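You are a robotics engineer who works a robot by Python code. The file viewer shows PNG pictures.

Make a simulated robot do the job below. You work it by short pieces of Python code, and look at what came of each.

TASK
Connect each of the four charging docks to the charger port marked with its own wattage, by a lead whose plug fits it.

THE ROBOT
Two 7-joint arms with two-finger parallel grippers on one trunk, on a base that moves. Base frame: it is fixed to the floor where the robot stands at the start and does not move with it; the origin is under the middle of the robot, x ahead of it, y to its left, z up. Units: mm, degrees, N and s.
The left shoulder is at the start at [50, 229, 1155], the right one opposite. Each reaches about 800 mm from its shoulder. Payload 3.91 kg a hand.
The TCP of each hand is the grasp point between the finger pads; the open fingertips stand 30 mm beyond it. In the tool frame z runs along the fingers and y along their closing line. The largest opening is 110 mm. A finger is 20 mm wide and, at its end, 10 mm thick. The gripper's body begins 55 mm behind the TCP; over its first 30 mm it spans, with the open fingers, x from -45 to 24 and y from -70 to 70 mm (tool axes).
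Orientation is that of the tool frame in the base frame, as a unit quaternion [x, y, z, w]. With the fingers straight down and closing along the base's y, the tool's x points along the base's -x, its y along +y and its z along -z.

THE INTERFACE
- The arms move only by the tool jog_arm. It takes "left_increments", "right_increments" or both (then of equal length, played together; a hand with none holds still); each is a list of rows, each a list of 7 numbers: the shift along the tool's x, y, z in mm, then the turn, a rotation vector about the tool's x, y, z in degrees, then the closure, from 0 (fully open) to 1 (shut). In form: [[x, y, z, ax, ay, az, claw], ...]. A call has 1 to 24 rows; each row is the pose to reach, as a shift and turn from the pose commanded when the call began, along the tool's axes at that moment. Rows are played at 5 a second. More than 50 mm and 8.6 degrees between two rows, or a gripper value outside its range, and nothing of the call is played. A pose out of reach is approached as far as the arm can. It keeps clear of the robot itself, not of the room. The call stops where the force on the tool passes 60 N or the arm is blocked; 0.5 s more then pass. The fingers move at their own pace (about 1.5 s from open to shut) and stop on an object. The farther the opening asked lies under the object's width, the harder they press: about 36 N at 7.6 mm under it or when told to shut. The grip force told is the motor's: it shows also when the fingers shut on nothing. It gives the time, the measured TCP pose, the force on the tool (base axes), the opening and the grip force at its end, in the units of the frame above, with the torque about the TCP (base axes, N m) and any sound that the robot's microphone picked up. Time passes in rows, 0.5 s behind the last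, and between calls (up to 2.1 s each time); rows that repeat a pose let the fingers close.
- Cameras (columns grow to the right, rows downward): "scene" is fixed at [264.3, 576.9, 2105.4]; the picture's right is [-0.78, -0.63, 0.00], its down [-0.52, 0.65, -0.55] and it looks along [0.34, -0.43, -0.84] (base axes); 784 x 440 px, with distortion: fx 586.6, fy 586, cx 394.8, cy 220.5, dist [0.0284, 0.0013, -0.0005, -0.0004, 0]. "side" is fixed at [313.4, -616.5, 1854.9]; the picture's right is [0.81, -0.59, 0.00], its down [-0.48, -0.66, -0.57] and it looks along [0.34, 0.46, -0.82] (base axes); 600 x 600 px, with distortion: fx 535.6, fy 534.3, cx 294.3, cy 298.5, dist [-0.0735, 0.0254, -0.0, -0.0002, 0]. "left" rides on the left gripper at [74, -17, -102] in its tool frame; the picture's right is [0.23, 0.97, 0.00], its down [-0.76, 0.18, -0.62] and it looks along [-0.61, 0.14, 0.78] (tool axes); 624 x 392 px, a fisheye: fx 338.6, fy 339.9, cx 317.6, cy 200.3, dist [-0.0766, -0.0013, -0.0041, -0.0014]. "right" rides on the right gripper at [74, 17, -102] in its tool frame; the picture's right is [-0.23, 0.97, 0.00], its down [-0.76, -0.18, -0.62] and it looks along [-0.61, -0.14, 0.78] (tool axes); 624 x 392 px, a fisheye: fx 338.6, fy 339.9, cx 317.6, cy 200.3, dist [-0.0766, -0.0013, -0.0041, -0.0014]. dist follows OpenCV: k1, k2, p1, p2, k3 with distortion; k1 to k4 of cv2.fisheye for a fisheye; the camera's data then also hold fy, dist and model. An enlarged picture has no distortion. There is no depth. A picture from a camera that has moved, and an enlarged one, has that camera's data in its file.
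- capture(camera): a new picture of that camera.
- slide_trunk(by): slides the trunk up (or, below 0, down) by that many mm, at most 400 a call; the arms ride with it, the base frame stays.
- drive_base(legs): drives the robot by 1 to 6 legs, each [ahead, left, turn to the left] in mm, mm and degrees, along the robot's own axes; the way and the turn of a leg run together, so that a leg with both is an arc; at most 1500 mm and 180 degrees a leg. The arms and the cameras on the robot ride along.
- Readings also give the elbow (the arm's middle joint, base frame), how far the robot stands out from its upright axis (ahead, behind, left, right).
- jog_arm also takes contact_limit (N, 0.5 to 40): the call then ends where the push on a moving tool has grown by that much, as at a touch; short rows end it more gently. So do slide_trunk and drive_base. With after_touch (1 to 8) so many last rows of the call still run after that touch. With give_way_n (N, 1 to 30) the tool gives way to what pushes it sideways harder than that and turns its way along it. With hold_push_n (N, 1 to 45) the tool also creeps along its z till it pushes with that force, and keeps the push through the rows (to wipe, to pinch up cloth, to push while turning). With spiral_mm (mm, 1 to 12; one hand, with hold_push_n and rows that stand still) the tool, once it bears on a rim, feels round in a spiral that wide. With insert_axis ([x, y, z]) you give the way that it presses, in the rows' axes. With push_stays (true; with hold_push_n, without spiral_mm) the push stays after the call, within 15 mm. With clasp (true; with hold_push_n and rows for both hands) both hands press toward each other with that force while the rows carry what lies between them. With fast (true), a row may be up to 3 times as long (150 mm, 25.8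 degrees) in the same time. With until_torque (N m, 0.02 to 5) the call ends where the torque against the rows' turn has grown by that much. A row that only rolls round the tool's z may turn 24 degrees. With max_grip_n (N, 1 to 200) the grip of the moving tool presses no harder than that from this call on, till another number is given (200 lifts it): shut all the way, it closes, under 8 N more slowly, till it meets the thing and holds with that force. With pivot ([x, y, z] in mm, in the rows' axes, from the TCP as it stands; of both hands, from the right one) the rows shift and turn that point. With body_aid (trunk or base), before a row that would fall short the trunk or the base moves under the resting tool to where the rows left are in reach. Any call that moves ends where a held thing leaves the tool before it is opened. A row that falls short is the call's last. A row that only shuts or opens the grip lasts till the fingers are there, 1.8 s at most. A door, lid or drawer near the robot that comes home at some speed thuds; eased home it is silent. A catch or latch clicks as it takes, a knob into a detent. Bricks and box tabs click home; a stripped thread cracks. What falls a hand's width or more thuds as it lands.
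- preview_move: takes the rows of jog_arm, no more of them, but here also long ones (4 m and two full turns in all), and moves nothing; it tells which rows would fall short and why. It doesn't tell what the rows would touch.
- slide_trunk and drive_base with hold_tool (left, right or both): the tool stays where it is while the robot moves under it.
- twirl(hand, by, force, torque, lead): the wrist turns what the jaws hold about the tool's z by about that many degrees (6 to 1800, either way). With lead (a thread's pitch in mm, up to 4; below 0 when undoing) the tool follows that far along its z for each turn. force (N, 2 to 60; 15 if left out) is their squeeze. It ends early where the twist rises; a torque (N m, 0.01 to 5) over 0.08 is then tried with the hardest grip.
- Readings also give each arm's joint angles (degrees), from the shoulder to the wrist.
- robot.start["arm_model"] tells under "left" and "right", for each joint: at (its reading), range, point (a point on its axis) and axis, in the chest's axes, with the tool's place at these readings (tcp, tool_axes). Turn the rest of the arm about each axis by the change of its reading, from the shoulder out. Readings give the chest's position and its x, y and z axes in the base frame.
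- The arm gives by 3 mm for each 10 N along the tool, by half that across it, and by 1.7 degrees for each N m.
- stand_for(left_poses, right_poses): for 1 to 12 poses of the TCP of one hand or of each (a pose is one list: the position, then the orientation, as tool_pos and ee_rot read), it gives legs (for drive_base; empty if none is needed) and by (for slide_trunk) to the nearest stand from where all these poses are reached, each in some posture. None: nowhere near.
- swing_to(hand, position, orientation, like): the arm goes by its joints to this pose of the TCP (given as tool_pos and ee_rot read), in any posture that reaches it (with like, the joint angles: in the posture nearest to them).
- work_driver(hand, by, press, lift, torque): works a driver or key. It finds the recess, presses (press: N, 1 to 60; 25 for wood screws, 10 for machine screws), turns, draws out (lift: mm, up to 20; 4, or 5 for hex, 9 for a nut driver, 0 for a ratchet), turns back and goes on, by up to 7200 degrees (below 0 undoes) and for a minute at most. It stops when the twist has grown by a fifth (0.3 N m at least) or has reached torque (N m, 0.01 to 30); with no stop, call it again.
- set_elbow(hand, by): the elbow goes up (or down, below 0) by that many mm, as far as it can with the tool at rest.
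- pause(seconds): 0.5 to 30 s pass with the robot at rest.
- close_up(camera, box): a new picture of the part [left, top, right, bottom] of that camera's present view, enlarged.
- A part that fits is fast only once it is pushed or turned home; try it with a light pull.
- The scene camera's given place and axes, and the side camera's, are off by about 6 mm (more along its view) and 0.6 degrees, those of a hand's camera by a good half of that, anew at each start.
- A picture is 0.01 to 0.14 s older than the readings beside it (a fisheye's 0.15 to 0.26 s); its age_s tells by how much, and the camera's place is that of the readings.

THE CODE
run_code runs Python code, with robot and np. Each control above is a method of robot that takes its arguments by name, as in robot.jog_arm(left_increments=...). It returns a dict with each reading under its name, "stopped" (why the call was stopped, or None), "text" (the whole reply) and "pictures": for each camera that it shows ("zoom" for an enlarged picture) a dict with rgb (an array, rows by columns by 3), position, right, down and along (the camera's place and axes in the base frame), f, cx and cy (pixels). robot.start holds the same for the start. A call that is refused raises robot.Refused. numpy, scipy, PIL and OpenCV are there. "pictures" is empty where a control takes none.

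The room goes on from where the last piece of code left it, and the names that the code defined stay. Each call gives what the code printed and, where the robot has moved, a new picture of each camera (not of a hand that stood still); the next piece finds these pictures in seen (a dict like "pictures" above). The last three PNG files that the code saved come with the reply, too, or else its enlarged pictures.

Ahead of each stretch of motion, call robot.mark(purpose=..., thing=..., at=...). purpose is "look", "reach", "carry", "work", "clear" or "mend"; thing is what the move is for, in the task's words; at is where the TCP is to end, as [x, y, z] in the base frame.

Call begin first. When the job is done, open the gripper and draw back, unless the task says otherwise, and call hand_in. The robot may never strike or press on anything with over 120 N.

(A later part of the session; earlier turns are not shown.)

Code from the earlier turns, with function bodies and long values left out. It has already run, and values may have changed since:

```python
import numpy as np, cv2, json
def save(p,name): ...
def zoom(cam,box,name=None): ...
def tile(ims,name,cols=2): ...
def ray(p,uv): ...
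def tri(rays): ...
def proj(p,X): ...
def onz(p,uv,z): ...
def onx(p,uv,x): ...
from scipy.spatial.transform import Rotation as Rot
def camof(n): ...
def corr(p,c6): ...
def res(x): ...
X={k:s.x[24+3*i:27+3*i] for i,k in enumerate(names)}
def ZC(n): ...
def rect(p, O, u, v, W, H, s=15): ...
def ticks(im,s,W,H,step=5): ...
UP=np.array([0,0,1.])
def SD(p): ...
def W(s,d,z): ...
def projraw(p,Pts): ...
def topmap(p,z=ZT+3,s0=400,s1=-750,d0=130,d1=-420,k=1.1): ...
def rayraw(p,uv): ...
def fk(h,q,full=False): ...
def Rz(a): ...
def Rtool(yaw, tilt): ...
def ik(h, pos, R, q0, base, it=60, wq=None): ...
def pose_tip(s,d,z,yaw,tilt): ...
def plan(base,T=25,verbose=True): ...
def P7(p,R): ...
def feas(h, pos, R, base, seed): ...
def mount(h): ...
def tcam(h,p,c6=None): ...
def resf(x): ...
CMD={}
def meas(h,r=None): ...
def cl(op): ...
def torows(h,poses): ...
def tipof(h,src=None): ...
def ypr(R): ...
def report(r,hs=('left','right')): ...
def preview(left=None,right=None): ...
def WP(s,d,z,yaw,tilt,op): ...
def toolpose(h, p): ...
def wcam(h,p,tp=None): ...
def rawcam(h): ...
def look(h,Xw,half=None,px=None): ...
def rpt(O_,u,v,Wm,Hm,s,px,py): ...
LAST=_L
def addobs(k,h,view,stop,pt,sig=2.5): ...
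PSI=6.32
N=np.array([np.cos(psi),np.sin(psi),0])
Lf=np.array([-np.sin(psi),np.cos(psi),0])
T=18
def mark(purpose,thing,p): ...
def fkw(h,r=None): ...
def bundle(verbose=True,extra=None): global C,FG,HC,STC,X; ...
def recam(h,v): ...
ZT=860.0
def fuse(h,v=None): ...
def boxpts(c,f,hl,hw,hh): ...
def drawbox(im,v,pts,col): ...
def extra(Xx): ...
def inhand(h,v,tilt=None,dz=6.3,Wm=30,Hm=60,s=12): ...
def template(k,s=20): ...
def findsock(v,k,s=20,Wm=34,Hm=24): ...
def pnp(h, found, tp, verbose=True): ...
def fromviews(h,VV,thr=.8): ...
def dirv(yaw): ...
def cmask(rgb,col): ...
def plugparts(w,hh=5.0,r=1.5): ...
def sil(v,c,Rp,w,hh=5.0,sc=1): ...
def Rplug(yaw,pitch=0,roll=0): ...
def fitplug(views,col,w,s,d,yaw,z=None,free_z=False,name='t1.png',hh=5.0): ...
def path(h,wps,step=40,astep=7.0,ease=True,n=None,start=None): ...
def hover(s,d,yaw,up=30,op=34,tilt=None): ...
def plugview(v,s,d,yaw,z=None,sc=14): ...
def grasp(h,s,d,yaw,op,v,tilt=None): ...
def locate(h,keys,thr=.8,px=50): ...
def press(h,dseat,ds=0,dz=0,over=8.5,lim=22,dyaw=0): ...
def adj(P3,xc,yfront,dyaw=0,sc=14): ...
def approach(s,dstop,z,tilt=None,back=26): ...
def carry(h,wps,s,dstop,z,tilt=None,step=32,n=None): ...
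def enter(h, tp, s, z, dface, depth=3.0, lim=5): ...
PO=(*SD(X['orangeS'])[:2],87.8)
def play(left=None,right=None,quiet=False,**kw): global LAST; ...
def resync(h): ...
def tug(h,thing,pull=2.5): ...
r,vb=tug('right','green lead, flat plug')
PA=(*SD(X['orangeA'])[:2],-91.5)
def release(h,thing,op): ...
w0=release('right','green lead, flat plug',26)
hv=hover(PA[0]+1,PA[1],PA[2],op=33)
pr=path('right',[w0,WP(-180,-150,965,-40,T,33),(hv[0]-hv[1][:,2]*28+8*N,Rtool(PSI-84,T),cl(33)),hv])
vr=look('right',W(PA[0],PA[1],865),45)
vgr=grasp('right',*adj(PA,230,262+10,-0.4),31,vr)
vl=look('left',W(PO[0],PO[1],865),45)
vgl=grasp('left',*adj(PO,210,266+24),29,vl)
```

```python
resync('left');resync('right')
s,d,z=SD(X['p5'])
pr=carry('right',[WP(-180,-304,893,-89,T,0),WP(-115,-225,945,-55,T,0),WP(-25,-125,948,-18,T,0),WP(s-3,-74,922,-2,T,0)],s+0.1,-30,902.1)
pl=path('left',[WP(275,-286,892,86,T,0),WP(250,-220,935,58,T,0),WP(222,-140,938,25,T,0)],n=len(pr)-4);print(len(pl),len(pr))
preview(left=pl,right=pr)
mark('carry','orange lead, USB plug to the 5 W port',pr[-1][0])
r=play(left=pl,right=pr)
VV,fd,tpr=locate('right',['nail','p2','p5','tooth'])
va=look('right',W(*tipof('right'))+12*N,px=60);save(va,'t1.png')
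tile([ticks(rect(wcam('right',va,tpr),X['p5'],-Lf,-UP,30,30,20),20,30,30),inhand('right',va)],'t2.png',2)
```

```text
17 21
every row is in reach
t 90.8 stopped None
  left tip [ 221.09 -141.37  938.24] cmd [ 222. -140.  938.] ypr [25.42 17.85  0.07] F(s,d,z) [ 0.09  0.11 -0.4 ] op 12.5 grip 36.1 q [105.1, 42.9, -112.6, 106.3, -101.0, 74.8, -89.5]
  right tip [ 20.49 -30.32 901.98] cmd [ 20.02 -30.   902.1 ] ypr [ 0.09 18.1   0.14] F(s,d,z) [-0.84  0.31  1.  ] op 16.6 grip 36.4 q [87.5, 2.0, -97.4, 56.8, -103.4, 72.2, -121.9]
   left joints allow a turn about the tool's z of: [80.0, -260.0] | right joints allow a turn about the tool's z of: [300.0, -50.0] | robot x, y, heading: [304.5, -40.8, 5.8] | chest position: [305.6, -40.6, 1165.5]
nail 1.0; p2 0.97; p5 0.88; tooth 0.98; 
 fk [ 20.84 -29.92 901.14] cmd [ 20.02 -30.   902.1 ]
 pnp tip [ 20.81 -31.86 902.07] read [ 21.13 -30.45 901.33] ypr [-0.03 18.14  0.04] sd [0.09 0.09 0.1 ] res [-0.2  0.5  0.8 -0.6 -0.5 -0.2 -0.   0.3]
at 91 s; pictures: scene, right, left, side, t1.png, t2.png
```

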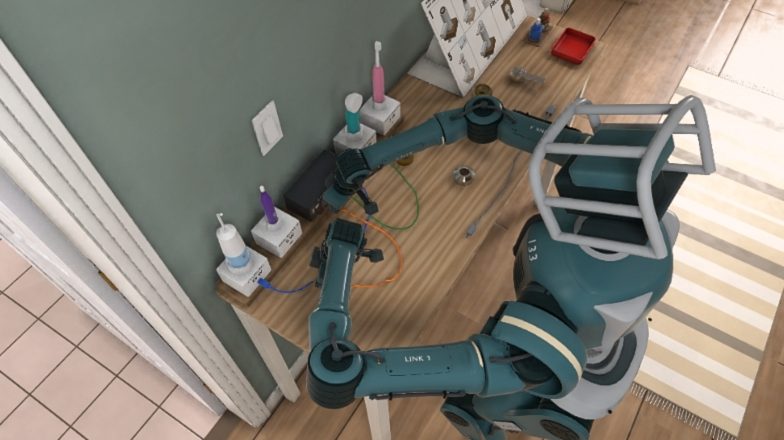

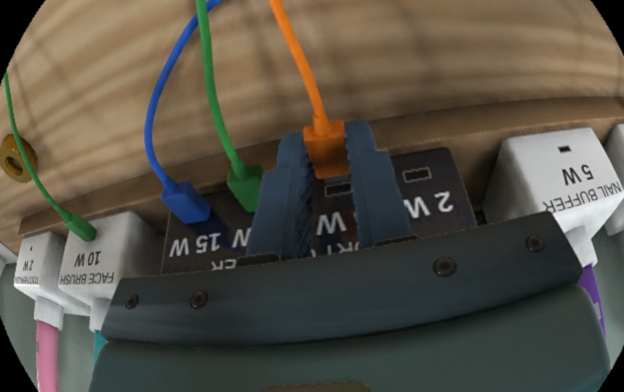

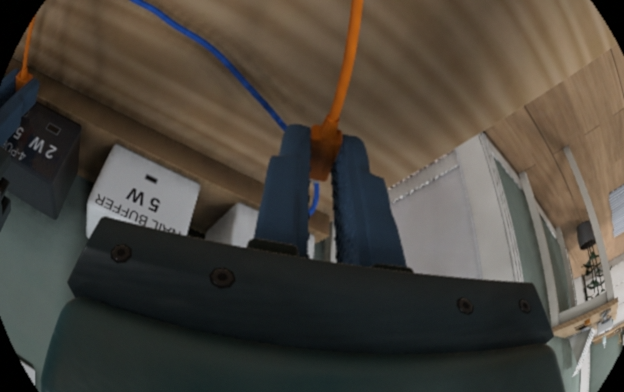

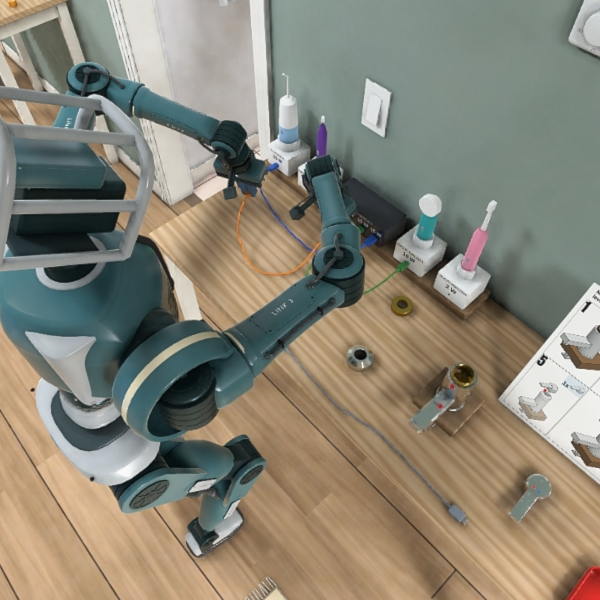

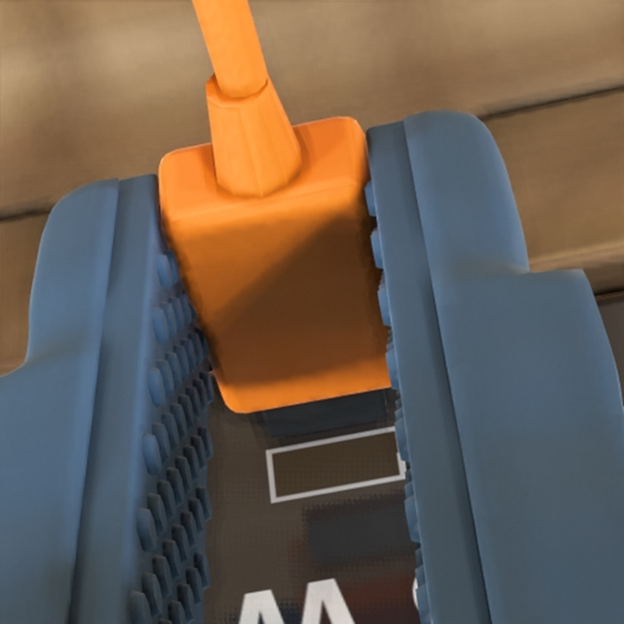

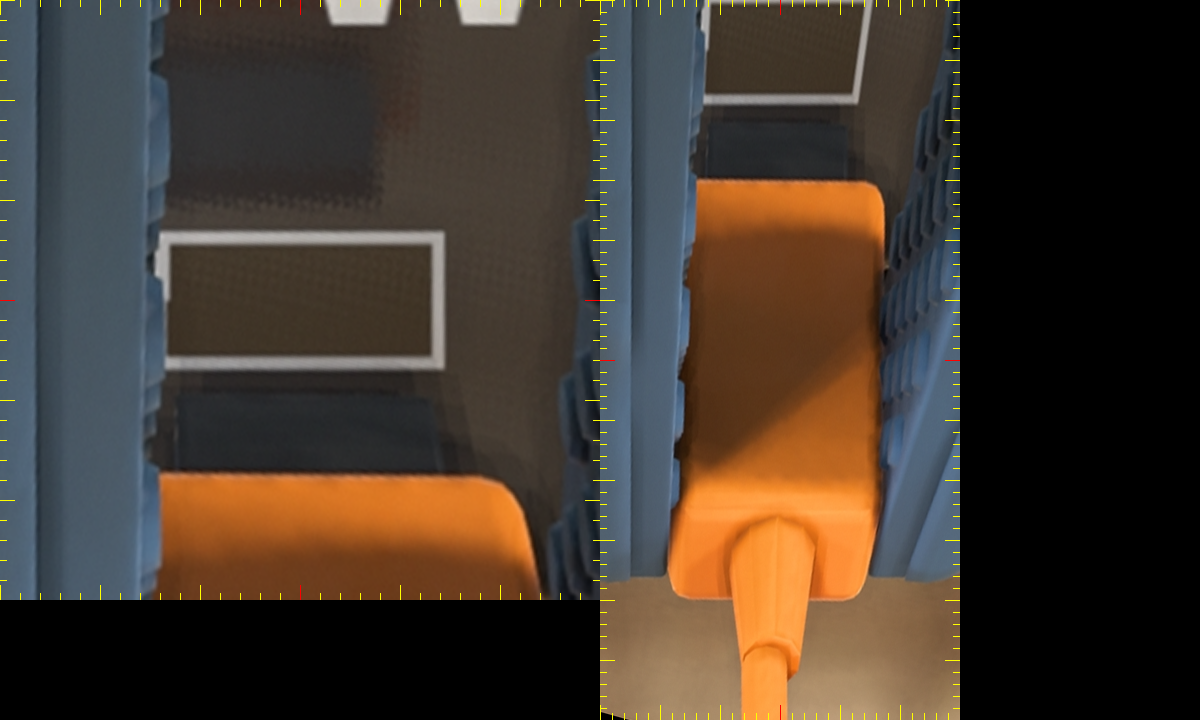

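```python
mark('work','orange lead, USB plug into the 5 W port',WP(20,-14.9,902,0,T,0)[0])
r,vb=enter('right',tpr,19.9,902.1,-24.05,lim=6);save(vb,'t1.png')
VV,fd,tpr=locate('right',['nail','p2','tooth'])
tile([ticks(rect(wcam('right',vb,tpr),X['p5'],-Lf,-UP,24,16,30),30,24,16)],'t2.png',1)
```

```text
t 92.2 stopped None
  right tip [ 20.69 -22.42 901.73] cmd [ 19.9  -21.05 902.1 ] ypr [ 0.05 17.73 -0.07] F(s,d,z) [-0.92 -4.43 -2.  ] op 16.6 grip 35.8 q [87.2, 0.5, -97.0, 52.5, -102.5, 72.1, -124.9]
   right joints allow a turn about the tool's z of: [300.0, -40.0] | robot x, y, heading: [304.4, -40.9, 5.8] | chest position: [305.4, -40.7, 1165.5]
 pic [ 20.61 -22.42 901.23] fk [ 19.49 -20.8  901.24]
nail 1.0; p2 0.98; tooth 0.99; 
 fk [ 19.49 -20.8  901.24] cmd [ 19.9  -21.05 902.1 ]
 pnp tip [ 20.12 -22.34 902.08] read [ 20.22 -21.89 901.23] ypr [ 0.   17.7  -0.01] sd [0.09 0.12 0.09] res [ 0.1  0.4 -0.1 -0.5  0.   0.1]
at 92 s; pictures: scene, right, side, t1.png, t2.png
```

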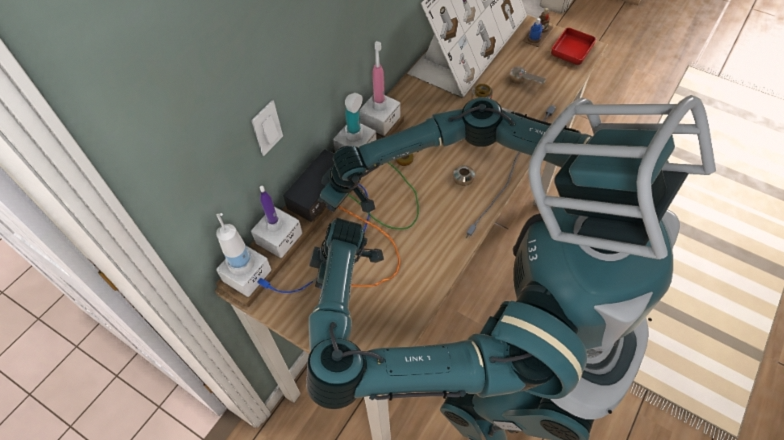

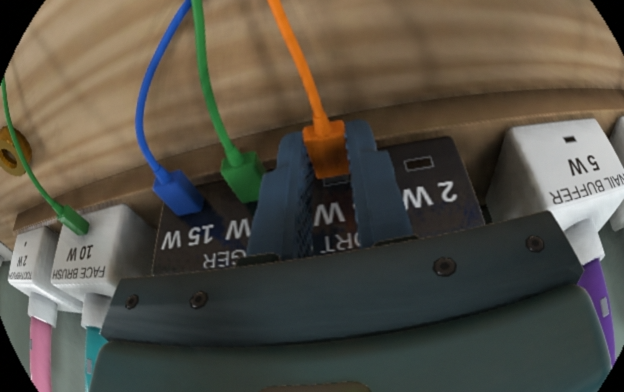

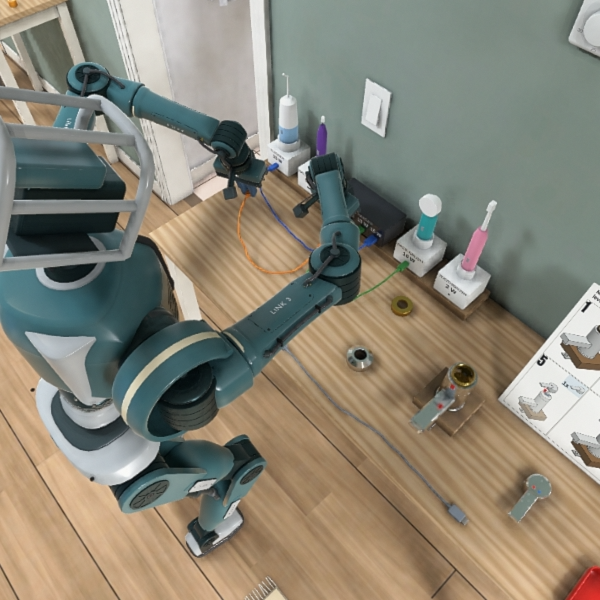

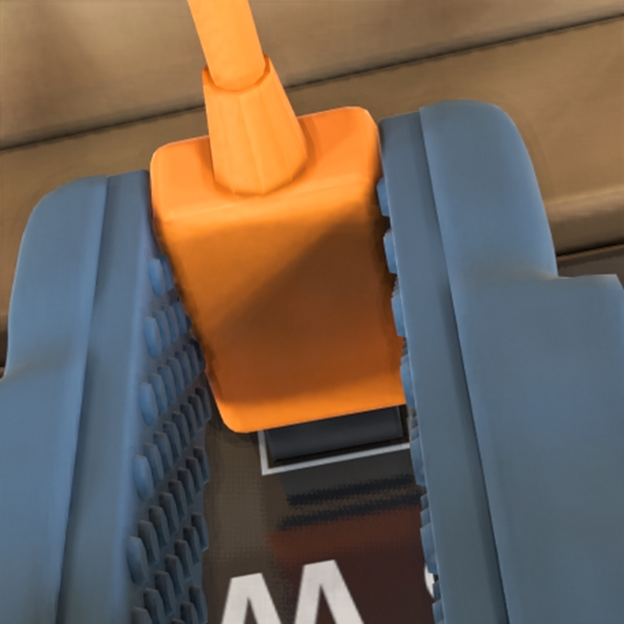

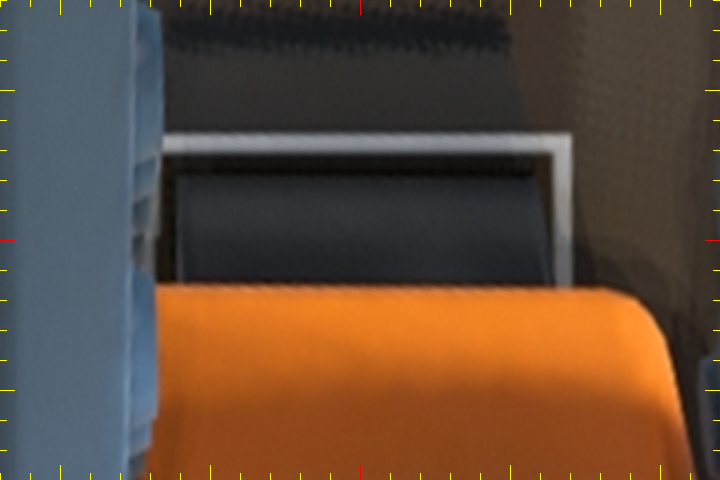

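```python
r,vb=press('right',-14.9,ds=-0.2,dz=-0.3,over=7.5,lim=20);save(vb,'t1.png')
if 'snap' in r['text']:
    r,vb=tug('right','orange lead, USB plug');save(vb,'t2.png')
    VV,fd,tpr=locate('right',['nail','p2','tooth'])
```

```text
t 94.5 stopped None
  right tip [ 19.64 -15.4  901.6 ] cmd [ 19.7  -7.4 901.8] ypr [ 0.15 16.92 -0.15] F(s,d,z) [ -3.51 -21.01   2.8 ] op 16.6 grip 36.0 q [86.7, -1.9, -96.5, 46.7, -101.2, 72.4, -128.8]
   right joints allow a turn about the tool's z of: [320.0, -40.0] | robot x, y, heading: [304.4, -40.9, 5.8] | chest position: [301.7, -41.3, 1166.3] | heard: snap
 pic [ 19.68 -15.32 901.44] fk [ 19.66 -15.86 901.7 ]
t 95.5 stopped None
  right tip [ 19.47 -15.04 900.19] cmd [ 19.7  -17.62 901.8 ] ypr [ 0.22 18.11  0.24] F(s,d,z) [ 2.55  1.49 -0.8 ] op 16.6 grip 36.1 q [87.0, -0.1, -96.9, 50.6, -102.5, 71.4, -126.1]
   right joints allow a turn about the tool's z of: [300.0, -40.0] | robot x, y, heading: [304.6, -40.8, 5.8] | chest position: [304.0, -41.0, 1166.5]
 pic [ 20.21 -14.35 900.89] fk [ 18.86 -16.04 901.65]
nail 1.0; p2 0.97; tooth 0.99; 
 fk [ 18.86 -16.04 901.65] cmd [ 19.7  -17.62 901.8 ]
 pnp tip [ 20.23 -14.69 901.89] read [ 19.78 -14.9  901.14] ypr [ 0.1  18.22  0.14] sd [0.08 0.11 0.08] res [-0.1  0.4  0.2 -0.7 -0.1  0.3]
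at 96 s; pictures: scene, right, side, t1.png, t2.png
```

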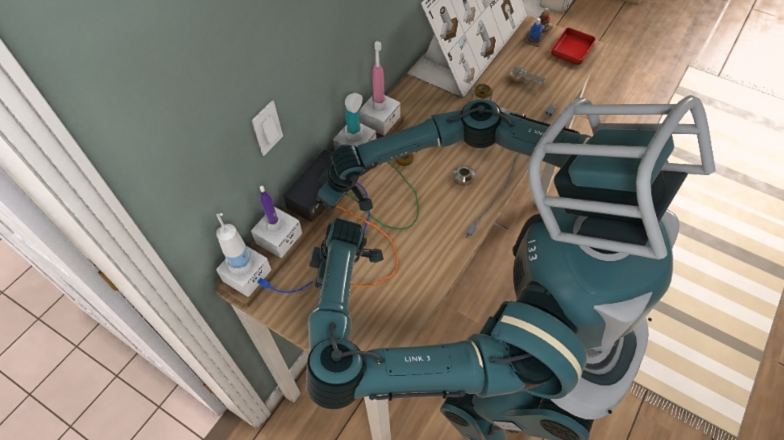

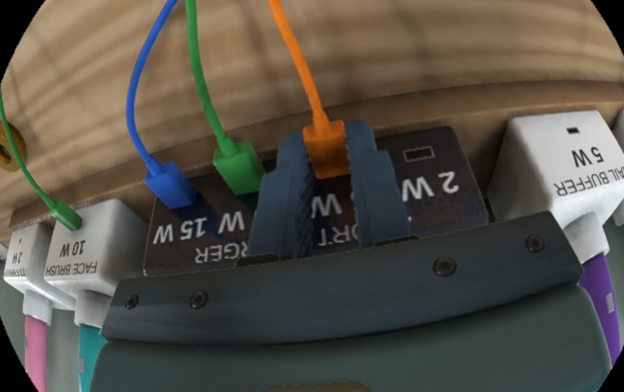

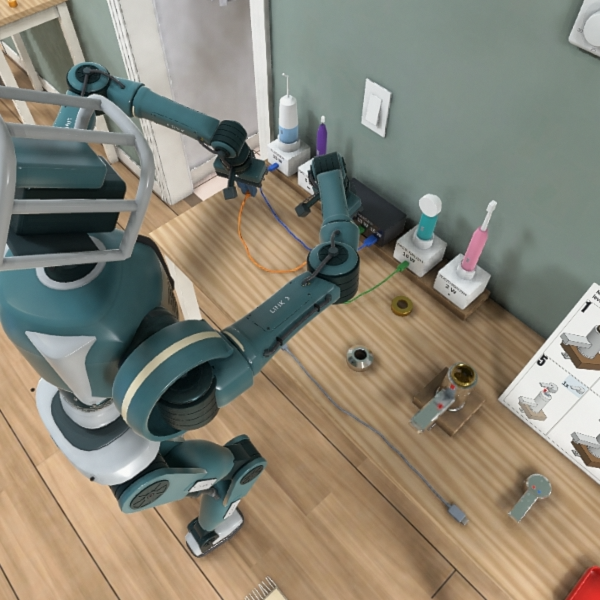

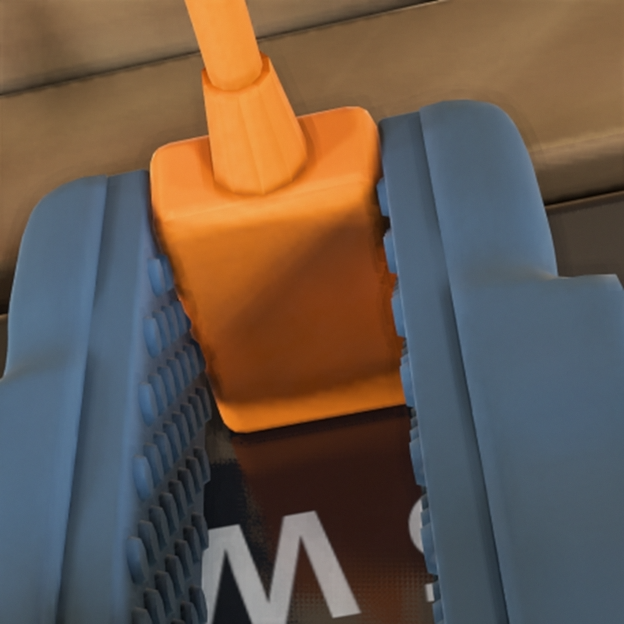

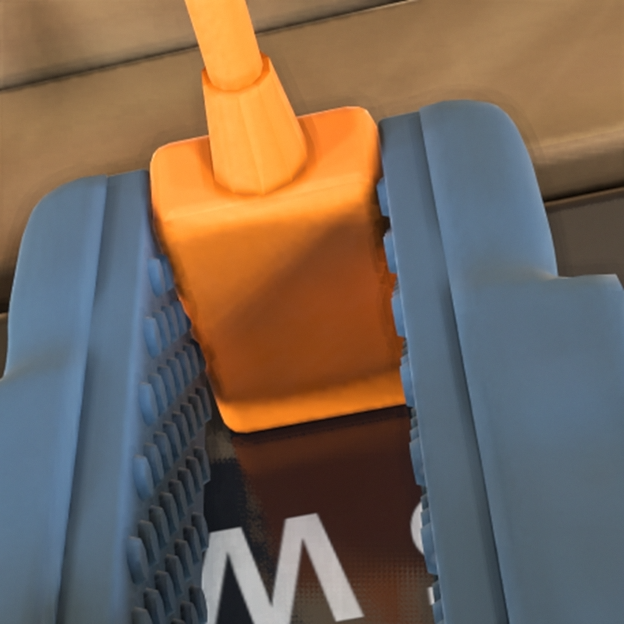

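```python
def simpath(h,wps,base,q0=None,verbose=True):
    q=np.array(q0 if q0 is not None else LAST[h+'_joint angles'],float)
    pc,Rc=fk(h,q);p0=Rz(base[2])@pc+np.array([base[0],base[1],base[3]]);R0=Rz(base[2])@Rc
    for w in wps:
        p1,R1=w[:2];rv=Rot.from_matrix(R1@R0.T).as_rotvec();worst=0
        for u in np.linspace(0,1,11)[1:]:
            q,ep,er,el=ik(h,p0+(p1-p0)*u,Rot.from_rotvec(rv*u).as_matrix()@R0,q,base);worst=max(worst,ep+er*3)
        if verbose: print(h,np.round(tipof(h,(p1,R1))),np.round(q),round(worst,1),'elbow',np.round(SD(el)))
        p0,R0=p1,R1
    return q
B=(304.5,-40.8,6.2,1166);print(SD([B[0],B[1],0]))
q=simpath('left',[WP(163,-15,902,0,T,0),WP(60,-200,980,50,T,0),WP(-116,-339,863,90,T,0),WP(230,-290,900,85,T,0),WP(262,-150,940,25,T,0)],B)
b2=W(7-290,-635,0);B2=(b2[0],b2[1],6.2,1166)
q=simpath('left',[WP(-28,-140,1000,10,T,0),WP(-285,-15,902,0,T,0)],B2,q)
q=simpath('right',[WP(-330,-190,1020,-60,T,0),WP(-245,-325,863,-95,T,0),WP(62,-15,902,0,T,0),WP(-170,-330,1080,-20,T,0)],B)
preview(left=[WP(163,-60,960,0,T,0),WP(60,-200,980,50,T,0),WP(-116,-339,900,90,T,0),WP(-116,-339,863,90,T,0)],right=[WP(0,-80,980,0,T,0),WP(-330,-190,1020,-60,T,0)])
```

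```text
[   9.53 -647.33    0.  ]
left [163. -15. 902.] [  94.   25. -109.   70.  -94.   63. -131.] 0.0 elbow [ 350. -307. 1182.]
left [  60. -200.  980.] [ 108.   14. -106.  100.  -88.   89.  -46.] 0.0 elbow [ 295. -304. 1254.]
left [-116. -339.  863.] [ 80. -20. -99.  77. -95. 100.   8.] 0.0 elbow [ 113. -317. 1115.]
left [ 230. -290.  900.] [  91.   46. -103.  125. -101.   97.  -15.] 0.0 elbow [ 449. -368. 1166.]
left [ 262. -150.  940.] [  98.   52. -103.  109. -106.   80.  -96.] 0.0 elbow [ 471. -392. 1189.]
left [ -28. -140. 1000.] [ 104.   56.  -99.  111.  -98.   82. -115.] 0.0 elbow [ 192. -399. 1208.]
left [-285.  -15.  902.] [  89.    3. -100.   57. -101.   71. -122.] 0.0 elbow [ -57. -274. 1156.]
right [-330. -190. 1020.] [105.  61. -97. 110. -98.  99. -73.] 0.0 elbow [-482. -437. 1207.]
right [-245. -325.  863.] [  86.   53. -106.  129. -107.   95.   -7.] 0.0 elbow [-458. -399. 1146.]
right [ 62. -15. 902.] [  87.  -10.  -97.   38. -101.   71. -129.] 0.0 elbow [-147. -296. 1146.]
right [-170. -330. 1080.] [115.  50. -84. 139. -77. 100. -71.] 0.0 elbow [-446. -406. 1259.]
every row is in reach
at 96 s; pictures: scene, side
```

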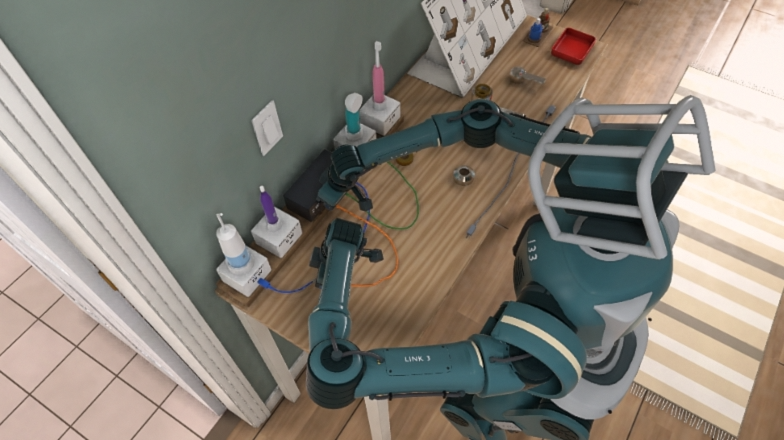

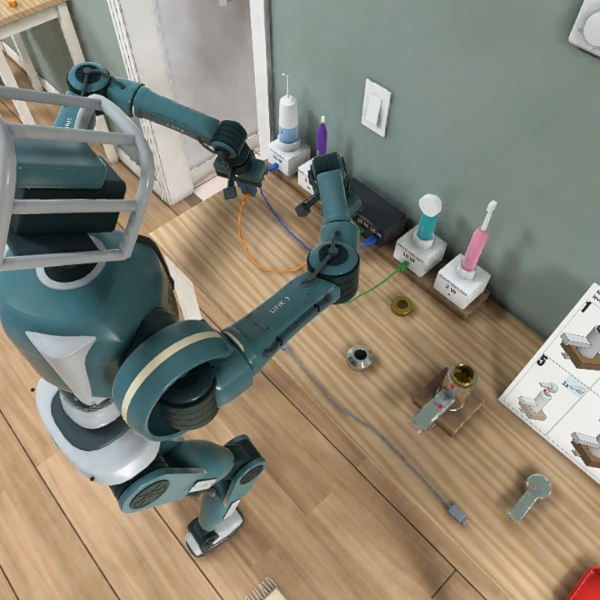

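```python
w0=release('right','orange lead, USB plug',28)
pr=path('right',[w0,WP(-60,-100,995,-12,T,32),WP(-320,-195,1020,-60,T,33)])
resync('left')
s,d,z=SD(X['nail'])
pl=carry('left',[WP(185,-95,924,10,T,0)],s+0.3,-27,902.2,step=22)
pl=[(CMD['left'][0],CMD['left'][1],1.)]*5+pl
print(len(pl),len(pr))
mark('carry','orange lead, flat plug to the nail buffer dock',pl[-1][0])
r=play(left=pl,right=pr)
VV,fd,tpl=locate('left',['p2','nail'])
va=look('left',W(*tipof('left'))+12*N,px=60);save(va,'t1.png')
tile([ticks(rect(wcam('left',va,tpl),X['nail'],-Lf,-UP,30,30,20),20,30,30),inhand('left',va)],'t2.png',2)
```

```text
17 16
t 99.8 stopped None
  left tip [165.48 -26.72 902.08] cmd [163.78 -27.   902.2 ] ypr [-0.19 18.09 -0.16] F(s,d,z) [-0.62  0.13  0.3 ] op 12.5 grip 36.2 q [94.7, 26.7, -108.5, 74.3, -95.6, 63.3, -129.2]
  right tip [-320.5  -195.14 1019.75] cmd [-320. -195. 1020.] ypr [-60.08  17.9    0.31] F(s,d,z) [-0.44  0.35 -0.2 ] op 32.8 grip 0.0 q [103.7, 61.2, -95.1, 111.8, -98.4, 99.7, -71.3]
   left joints allow a turn about the tool's z of: [40.0, -300.0] | right joints allow a turn about the tool's z of: [240.0, -100.0] | robot x, y, heading: [304.5, -40.8, 5.8] | chest position: [304.8, -41.8, 1166.5]
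p2 0.99; nail 0.51; 
 fk [163.61 -26.51 902.07] cmd [163.78 -27.   902.2 ]
 pnp tip [165.17 -25.84 902.21] read [164.61 -26.6  901.66] ypr [-0.23 18.08 -0.15] sd [1.94 0.93 1.35] res [0. 0.]
at 100 s; pictures: scene, right, left, side, t1.png, t2.png
```

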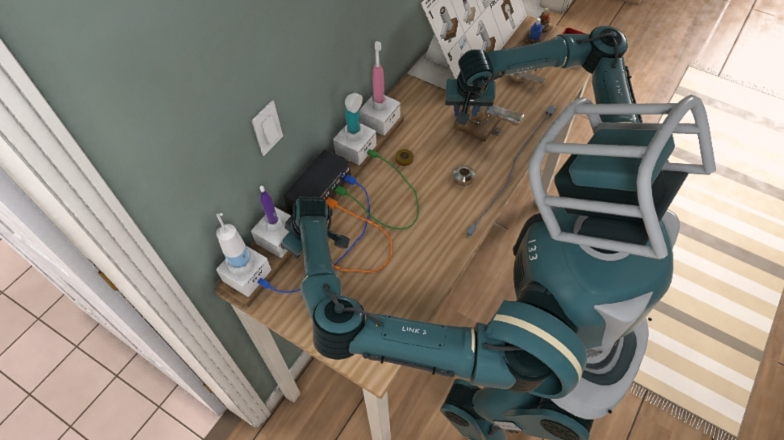

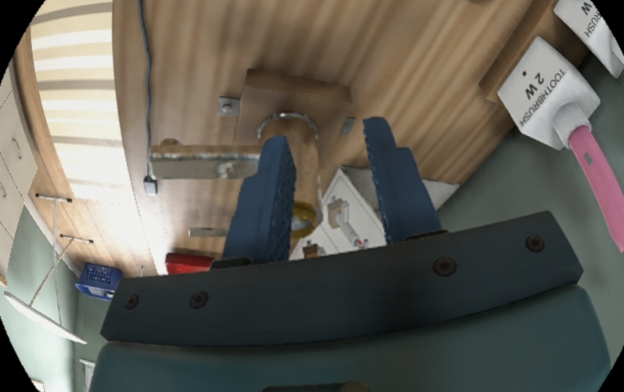

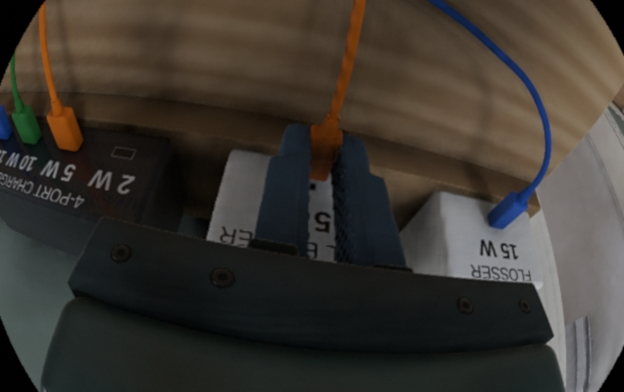

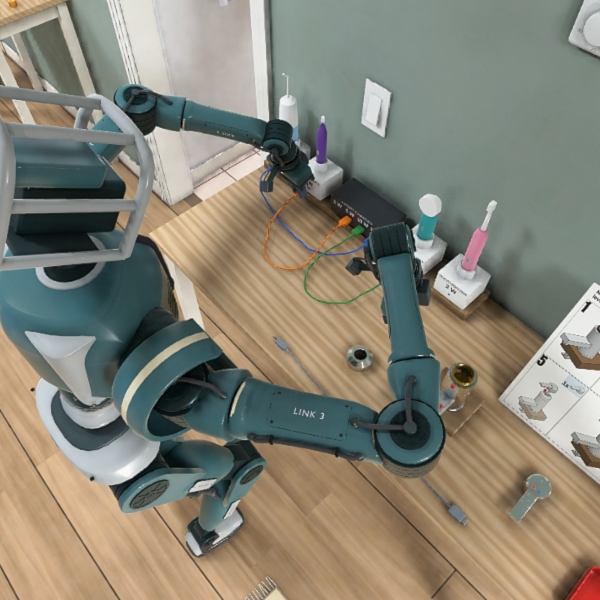

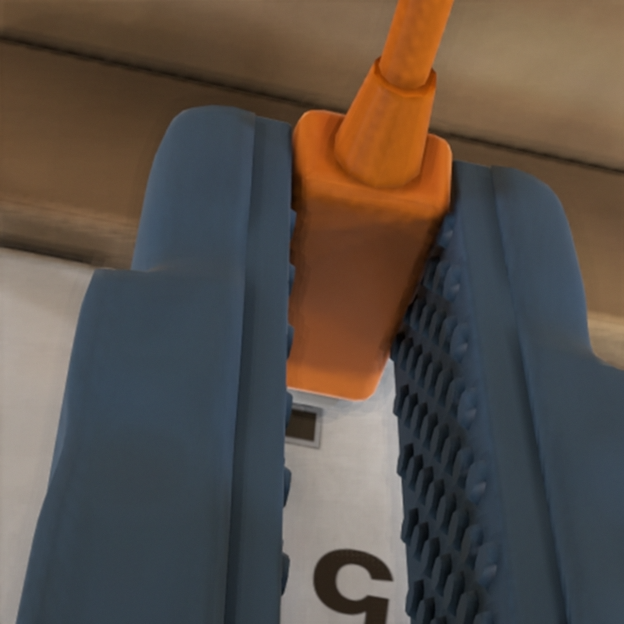

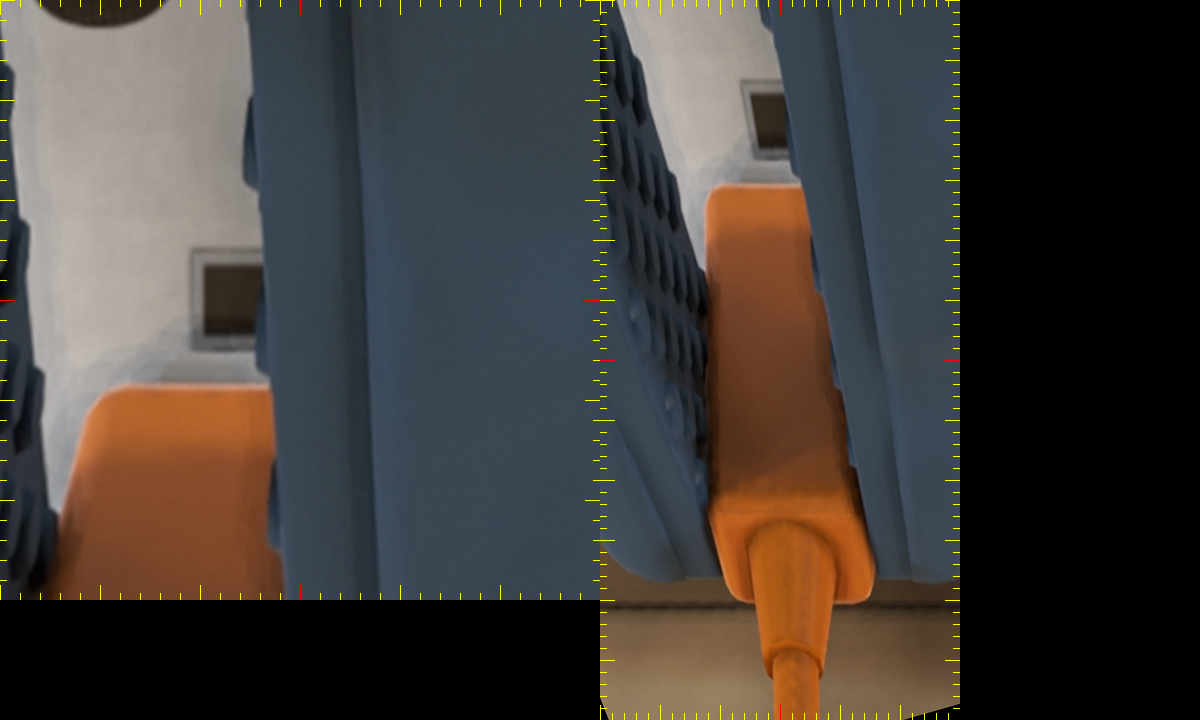

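```python
mark('work','orange lead, flat plug into the nail buffer dock',WP(163.7,-14.7,902.2,0,T,0)[0])
r,vb=enter('left',tpl,163.85,902.3,-21.4,lim=6);save(vb,'t1.png')
VV,fd,tpl=locate('left',['p2'])
tile([ticks(rect(wcam('left',vb,tpl),X['nail'],-Lf,-UP,24,16,30),30,24,16)],'t2.png',1)
```

```text
t 101.3 stopped None
  left tip [163.56 -19.93 901.31] cmd [163.85 -18.4  902.3 ] ypr [-0.18 17.62 -0.02] F(s,d,z) [ 0.22 -3.8  -1.5 ] op 12.5 grip 36.5 q [94.2, 25.3, -108.1, 71.5, -94.6, 63.7, -130.9]
   left joints allow a turn about the tool's z of: [40.0, -300.0] | robot x, y, heading: [304.4, -40.8, 5.8] | chest position: [304.4, -41.8, 1166.5]
 pic [163.15 -20.04 901.49] fk [161.56 -20.7  901.63]
p2 0.99; 
 fk [161.56 -20.7  901.63] cmd [163.85 -18.4  902.3 ]
 pnp tip [163.49 -19.65 901.63] read [162.63 -20.26 901.54] ypr [-0.16 17.61  0.01] sd [1.9  0.94 1.39] res [0. 0.]
at 101 s; pictures: scene, left, side, t1.png, t2.png
```

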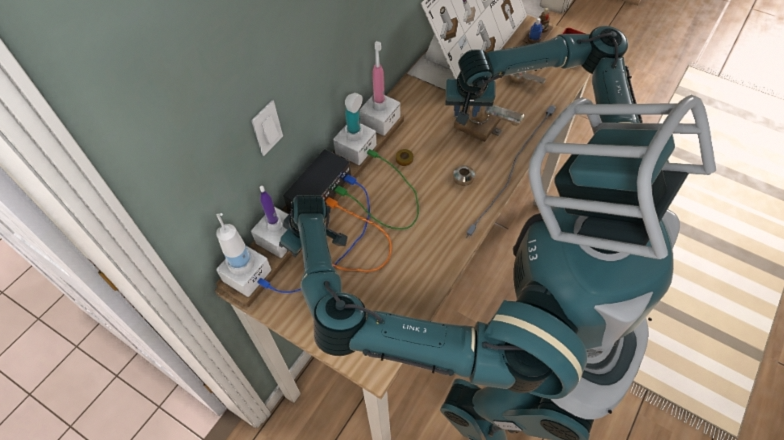

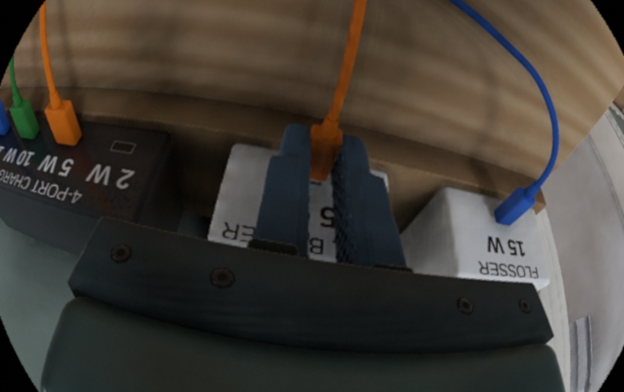

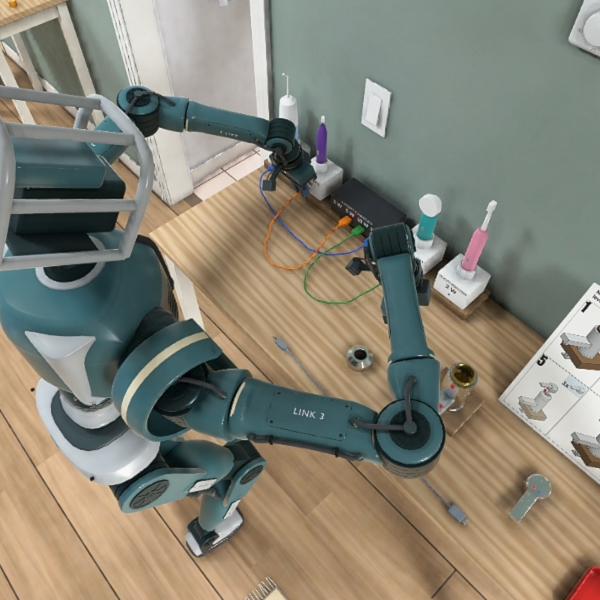

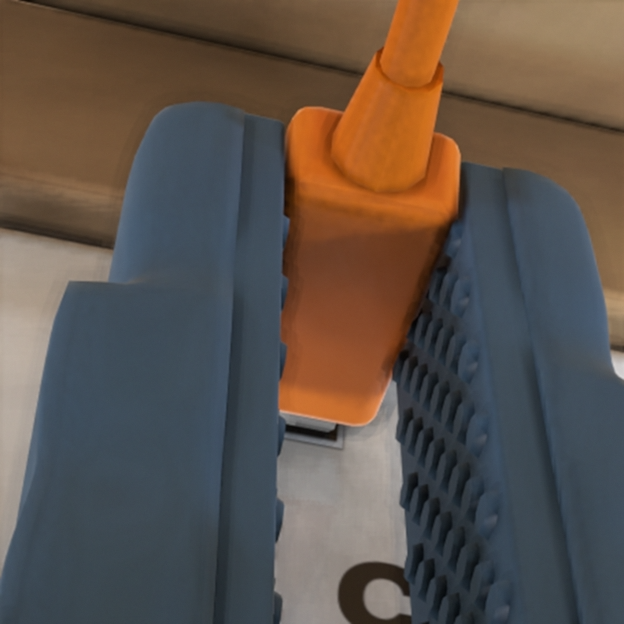

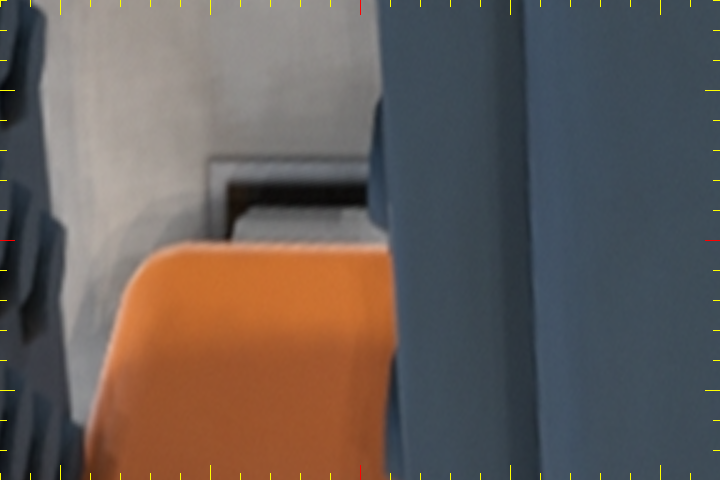

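```python
r,vb=press('left',-14.5,ds=-0.1,dz=-0.2,over=7,lim=18);save(vb,'t1.png')
if 'snap' in r['text']:
    r,vb=tug('left','orange lead, flat plug',pull=3.5);save(vb,'t2.png')
    VV,fd,tpl=locate('left',['p2'])
PS=(*SD(X['greyS'])[:2],90)
tile([plugview(look('scene',X['greyS'],px=65),*PS),plugview(look('side',X['greyS'],px=50),*PS)],'t3.png')
```

```text
t 103.0 stopped None
  left tip [162.79 -15.09 901.88] cmd [163.75  -7.5  902.1 ] ypr [-0.4  16.81  0.05] F(s,d,z) [  1.69 -19.83   2.8 ] op 12.5 grip 35.8 q [93.6, 23.9, -107.6, 68.0, -93.3, 64.4, -133.5]
   left joints allow a turn about the tool's z of: [30.0, -300.0] | robot x, y, heading: [304.4, -40.8, 5.9] | chest position: [302.5, -39.2, 1166.7] | heard: snap
 pic [163.7  -14.7  901.49] fk [165.34 -14.75 902.19]
t 104.1 stopped None
  left tip [163.17 -15.8  901.42] cmd [163.75 -17.65 902.1 ] ypr [-0.19 18.31 -0.17] F(s,d,z) [ 0.32  4.36 -1.1 ] op 12.5 grip 36.5 q [94.5, 24.9, -109.3, 70.8, -94.4, 62.2, -130.9]
   left joints allow a turn about the tool's z of: [40.0, -300.0] | robot x, y, heading: [304.6, -40.9, 5.8] | chest position: [305.1, -40.3, 1168.0]
 pic [162.96 -16.3  900.56] fk [163.55 -15.17 900.84]
p2 0.96; 
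 fk [163.55 -15.17 900.84] cmd [163.75 -17.65 902.1 ]
 pnp tip [163.83 -14.45 901.93] read [163.14 -15.94 900.65] ypr [-0.21 18.32 -0.17] sd [1.95 1.01 1.46] res [0. 0.]
at 104 s; pictures: scene, left, side, t1.png, t2.png, t3.png
```

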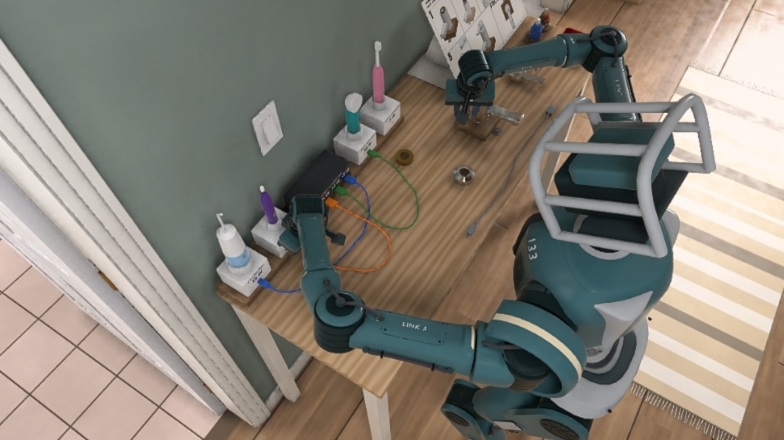

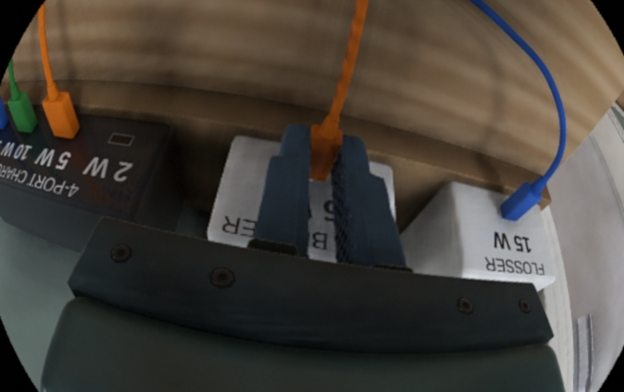

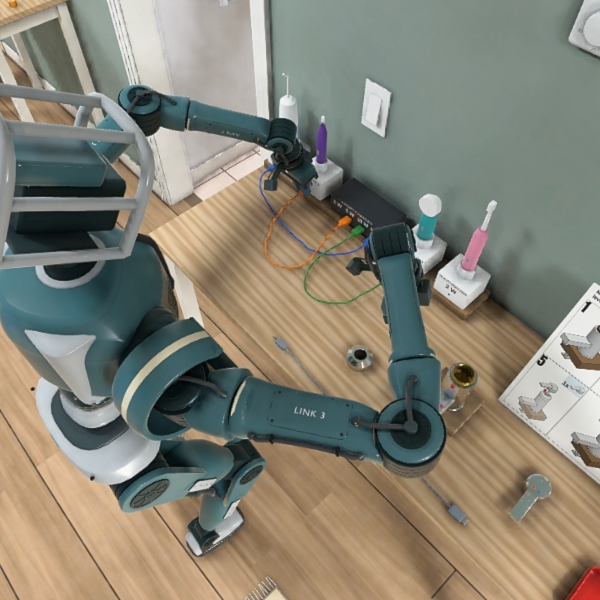

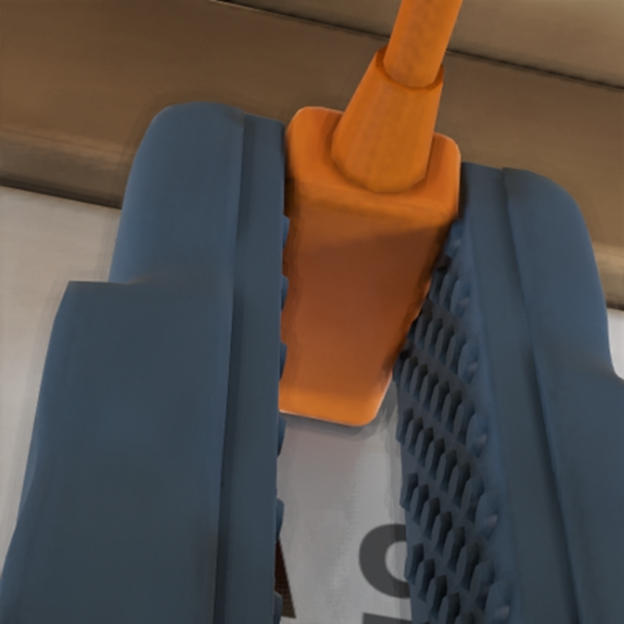

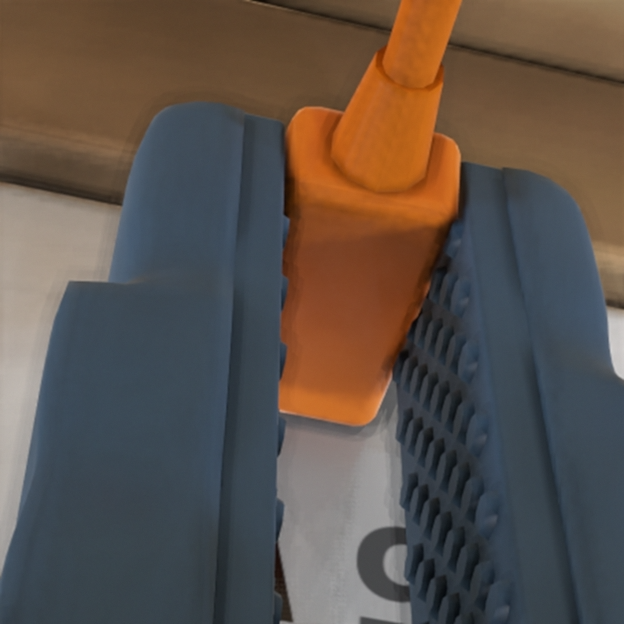

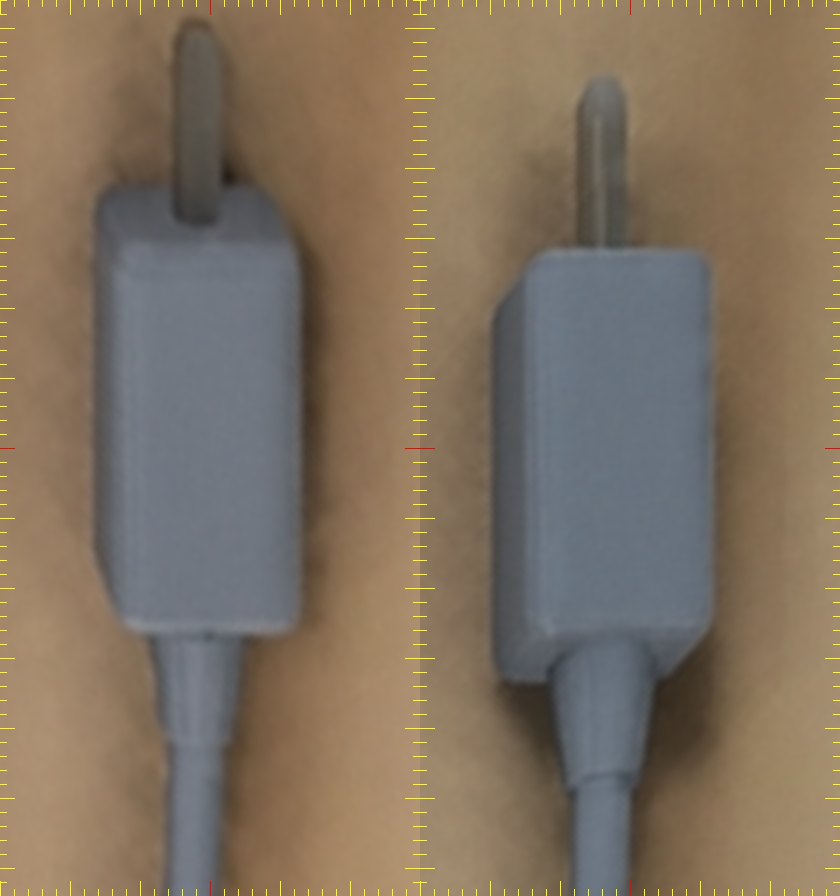

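```python
w0=release('left','orange lead, flat plug',26)
hv=hover(PS[0]-1.5,PS[1],PS[2],op=30)
pl=path('left',[w0,WP(50,-170,975,42,T,30),(hv[0]-hv[1][:,2]*28+8*N+10*Lf,Rtool(PSI+84,T),cl(30)),hv]);print(len(pl));preview(left=pl)
mark('reach','grey lead, barrel plug',pose_tip(PS[0],PS[1],ZT+4,PS[2],T)[0])
r=play(left=pl)
vl=look('left',W(PS[0],PS[1],865),45);print(tipof('left',vl['tp']),tipof('left',fkw('left')))
tile([plugview(vl,*PS)],'t2.png',1)
```

```text
19
every row is in reach
t 108.7 stopped None
  left tip [-127.15 -338.03  893.2 ] cmd [-127.05 -338.76  892.53] ypr [89.87 18.18  0.24] F(s,d,z) [ 0.07  0.31 -0.3 ] op 29.4 grip 0.0 q [93.6, -23.7, -104.2, 74.7, -80.2, 93.9, 6.7]
   left joints allow a turn about the tool's z of: [180.0, -160.0] | robot x, y, heading: [304.5, -40.8, 5.8] | chest position: [305.0, -40.8, 1160.9]
[-126.85 -337.85  893.15] [-127.38 -337.62  893.58]
at 109 s; pictures: scene, left, side, t2.png
```

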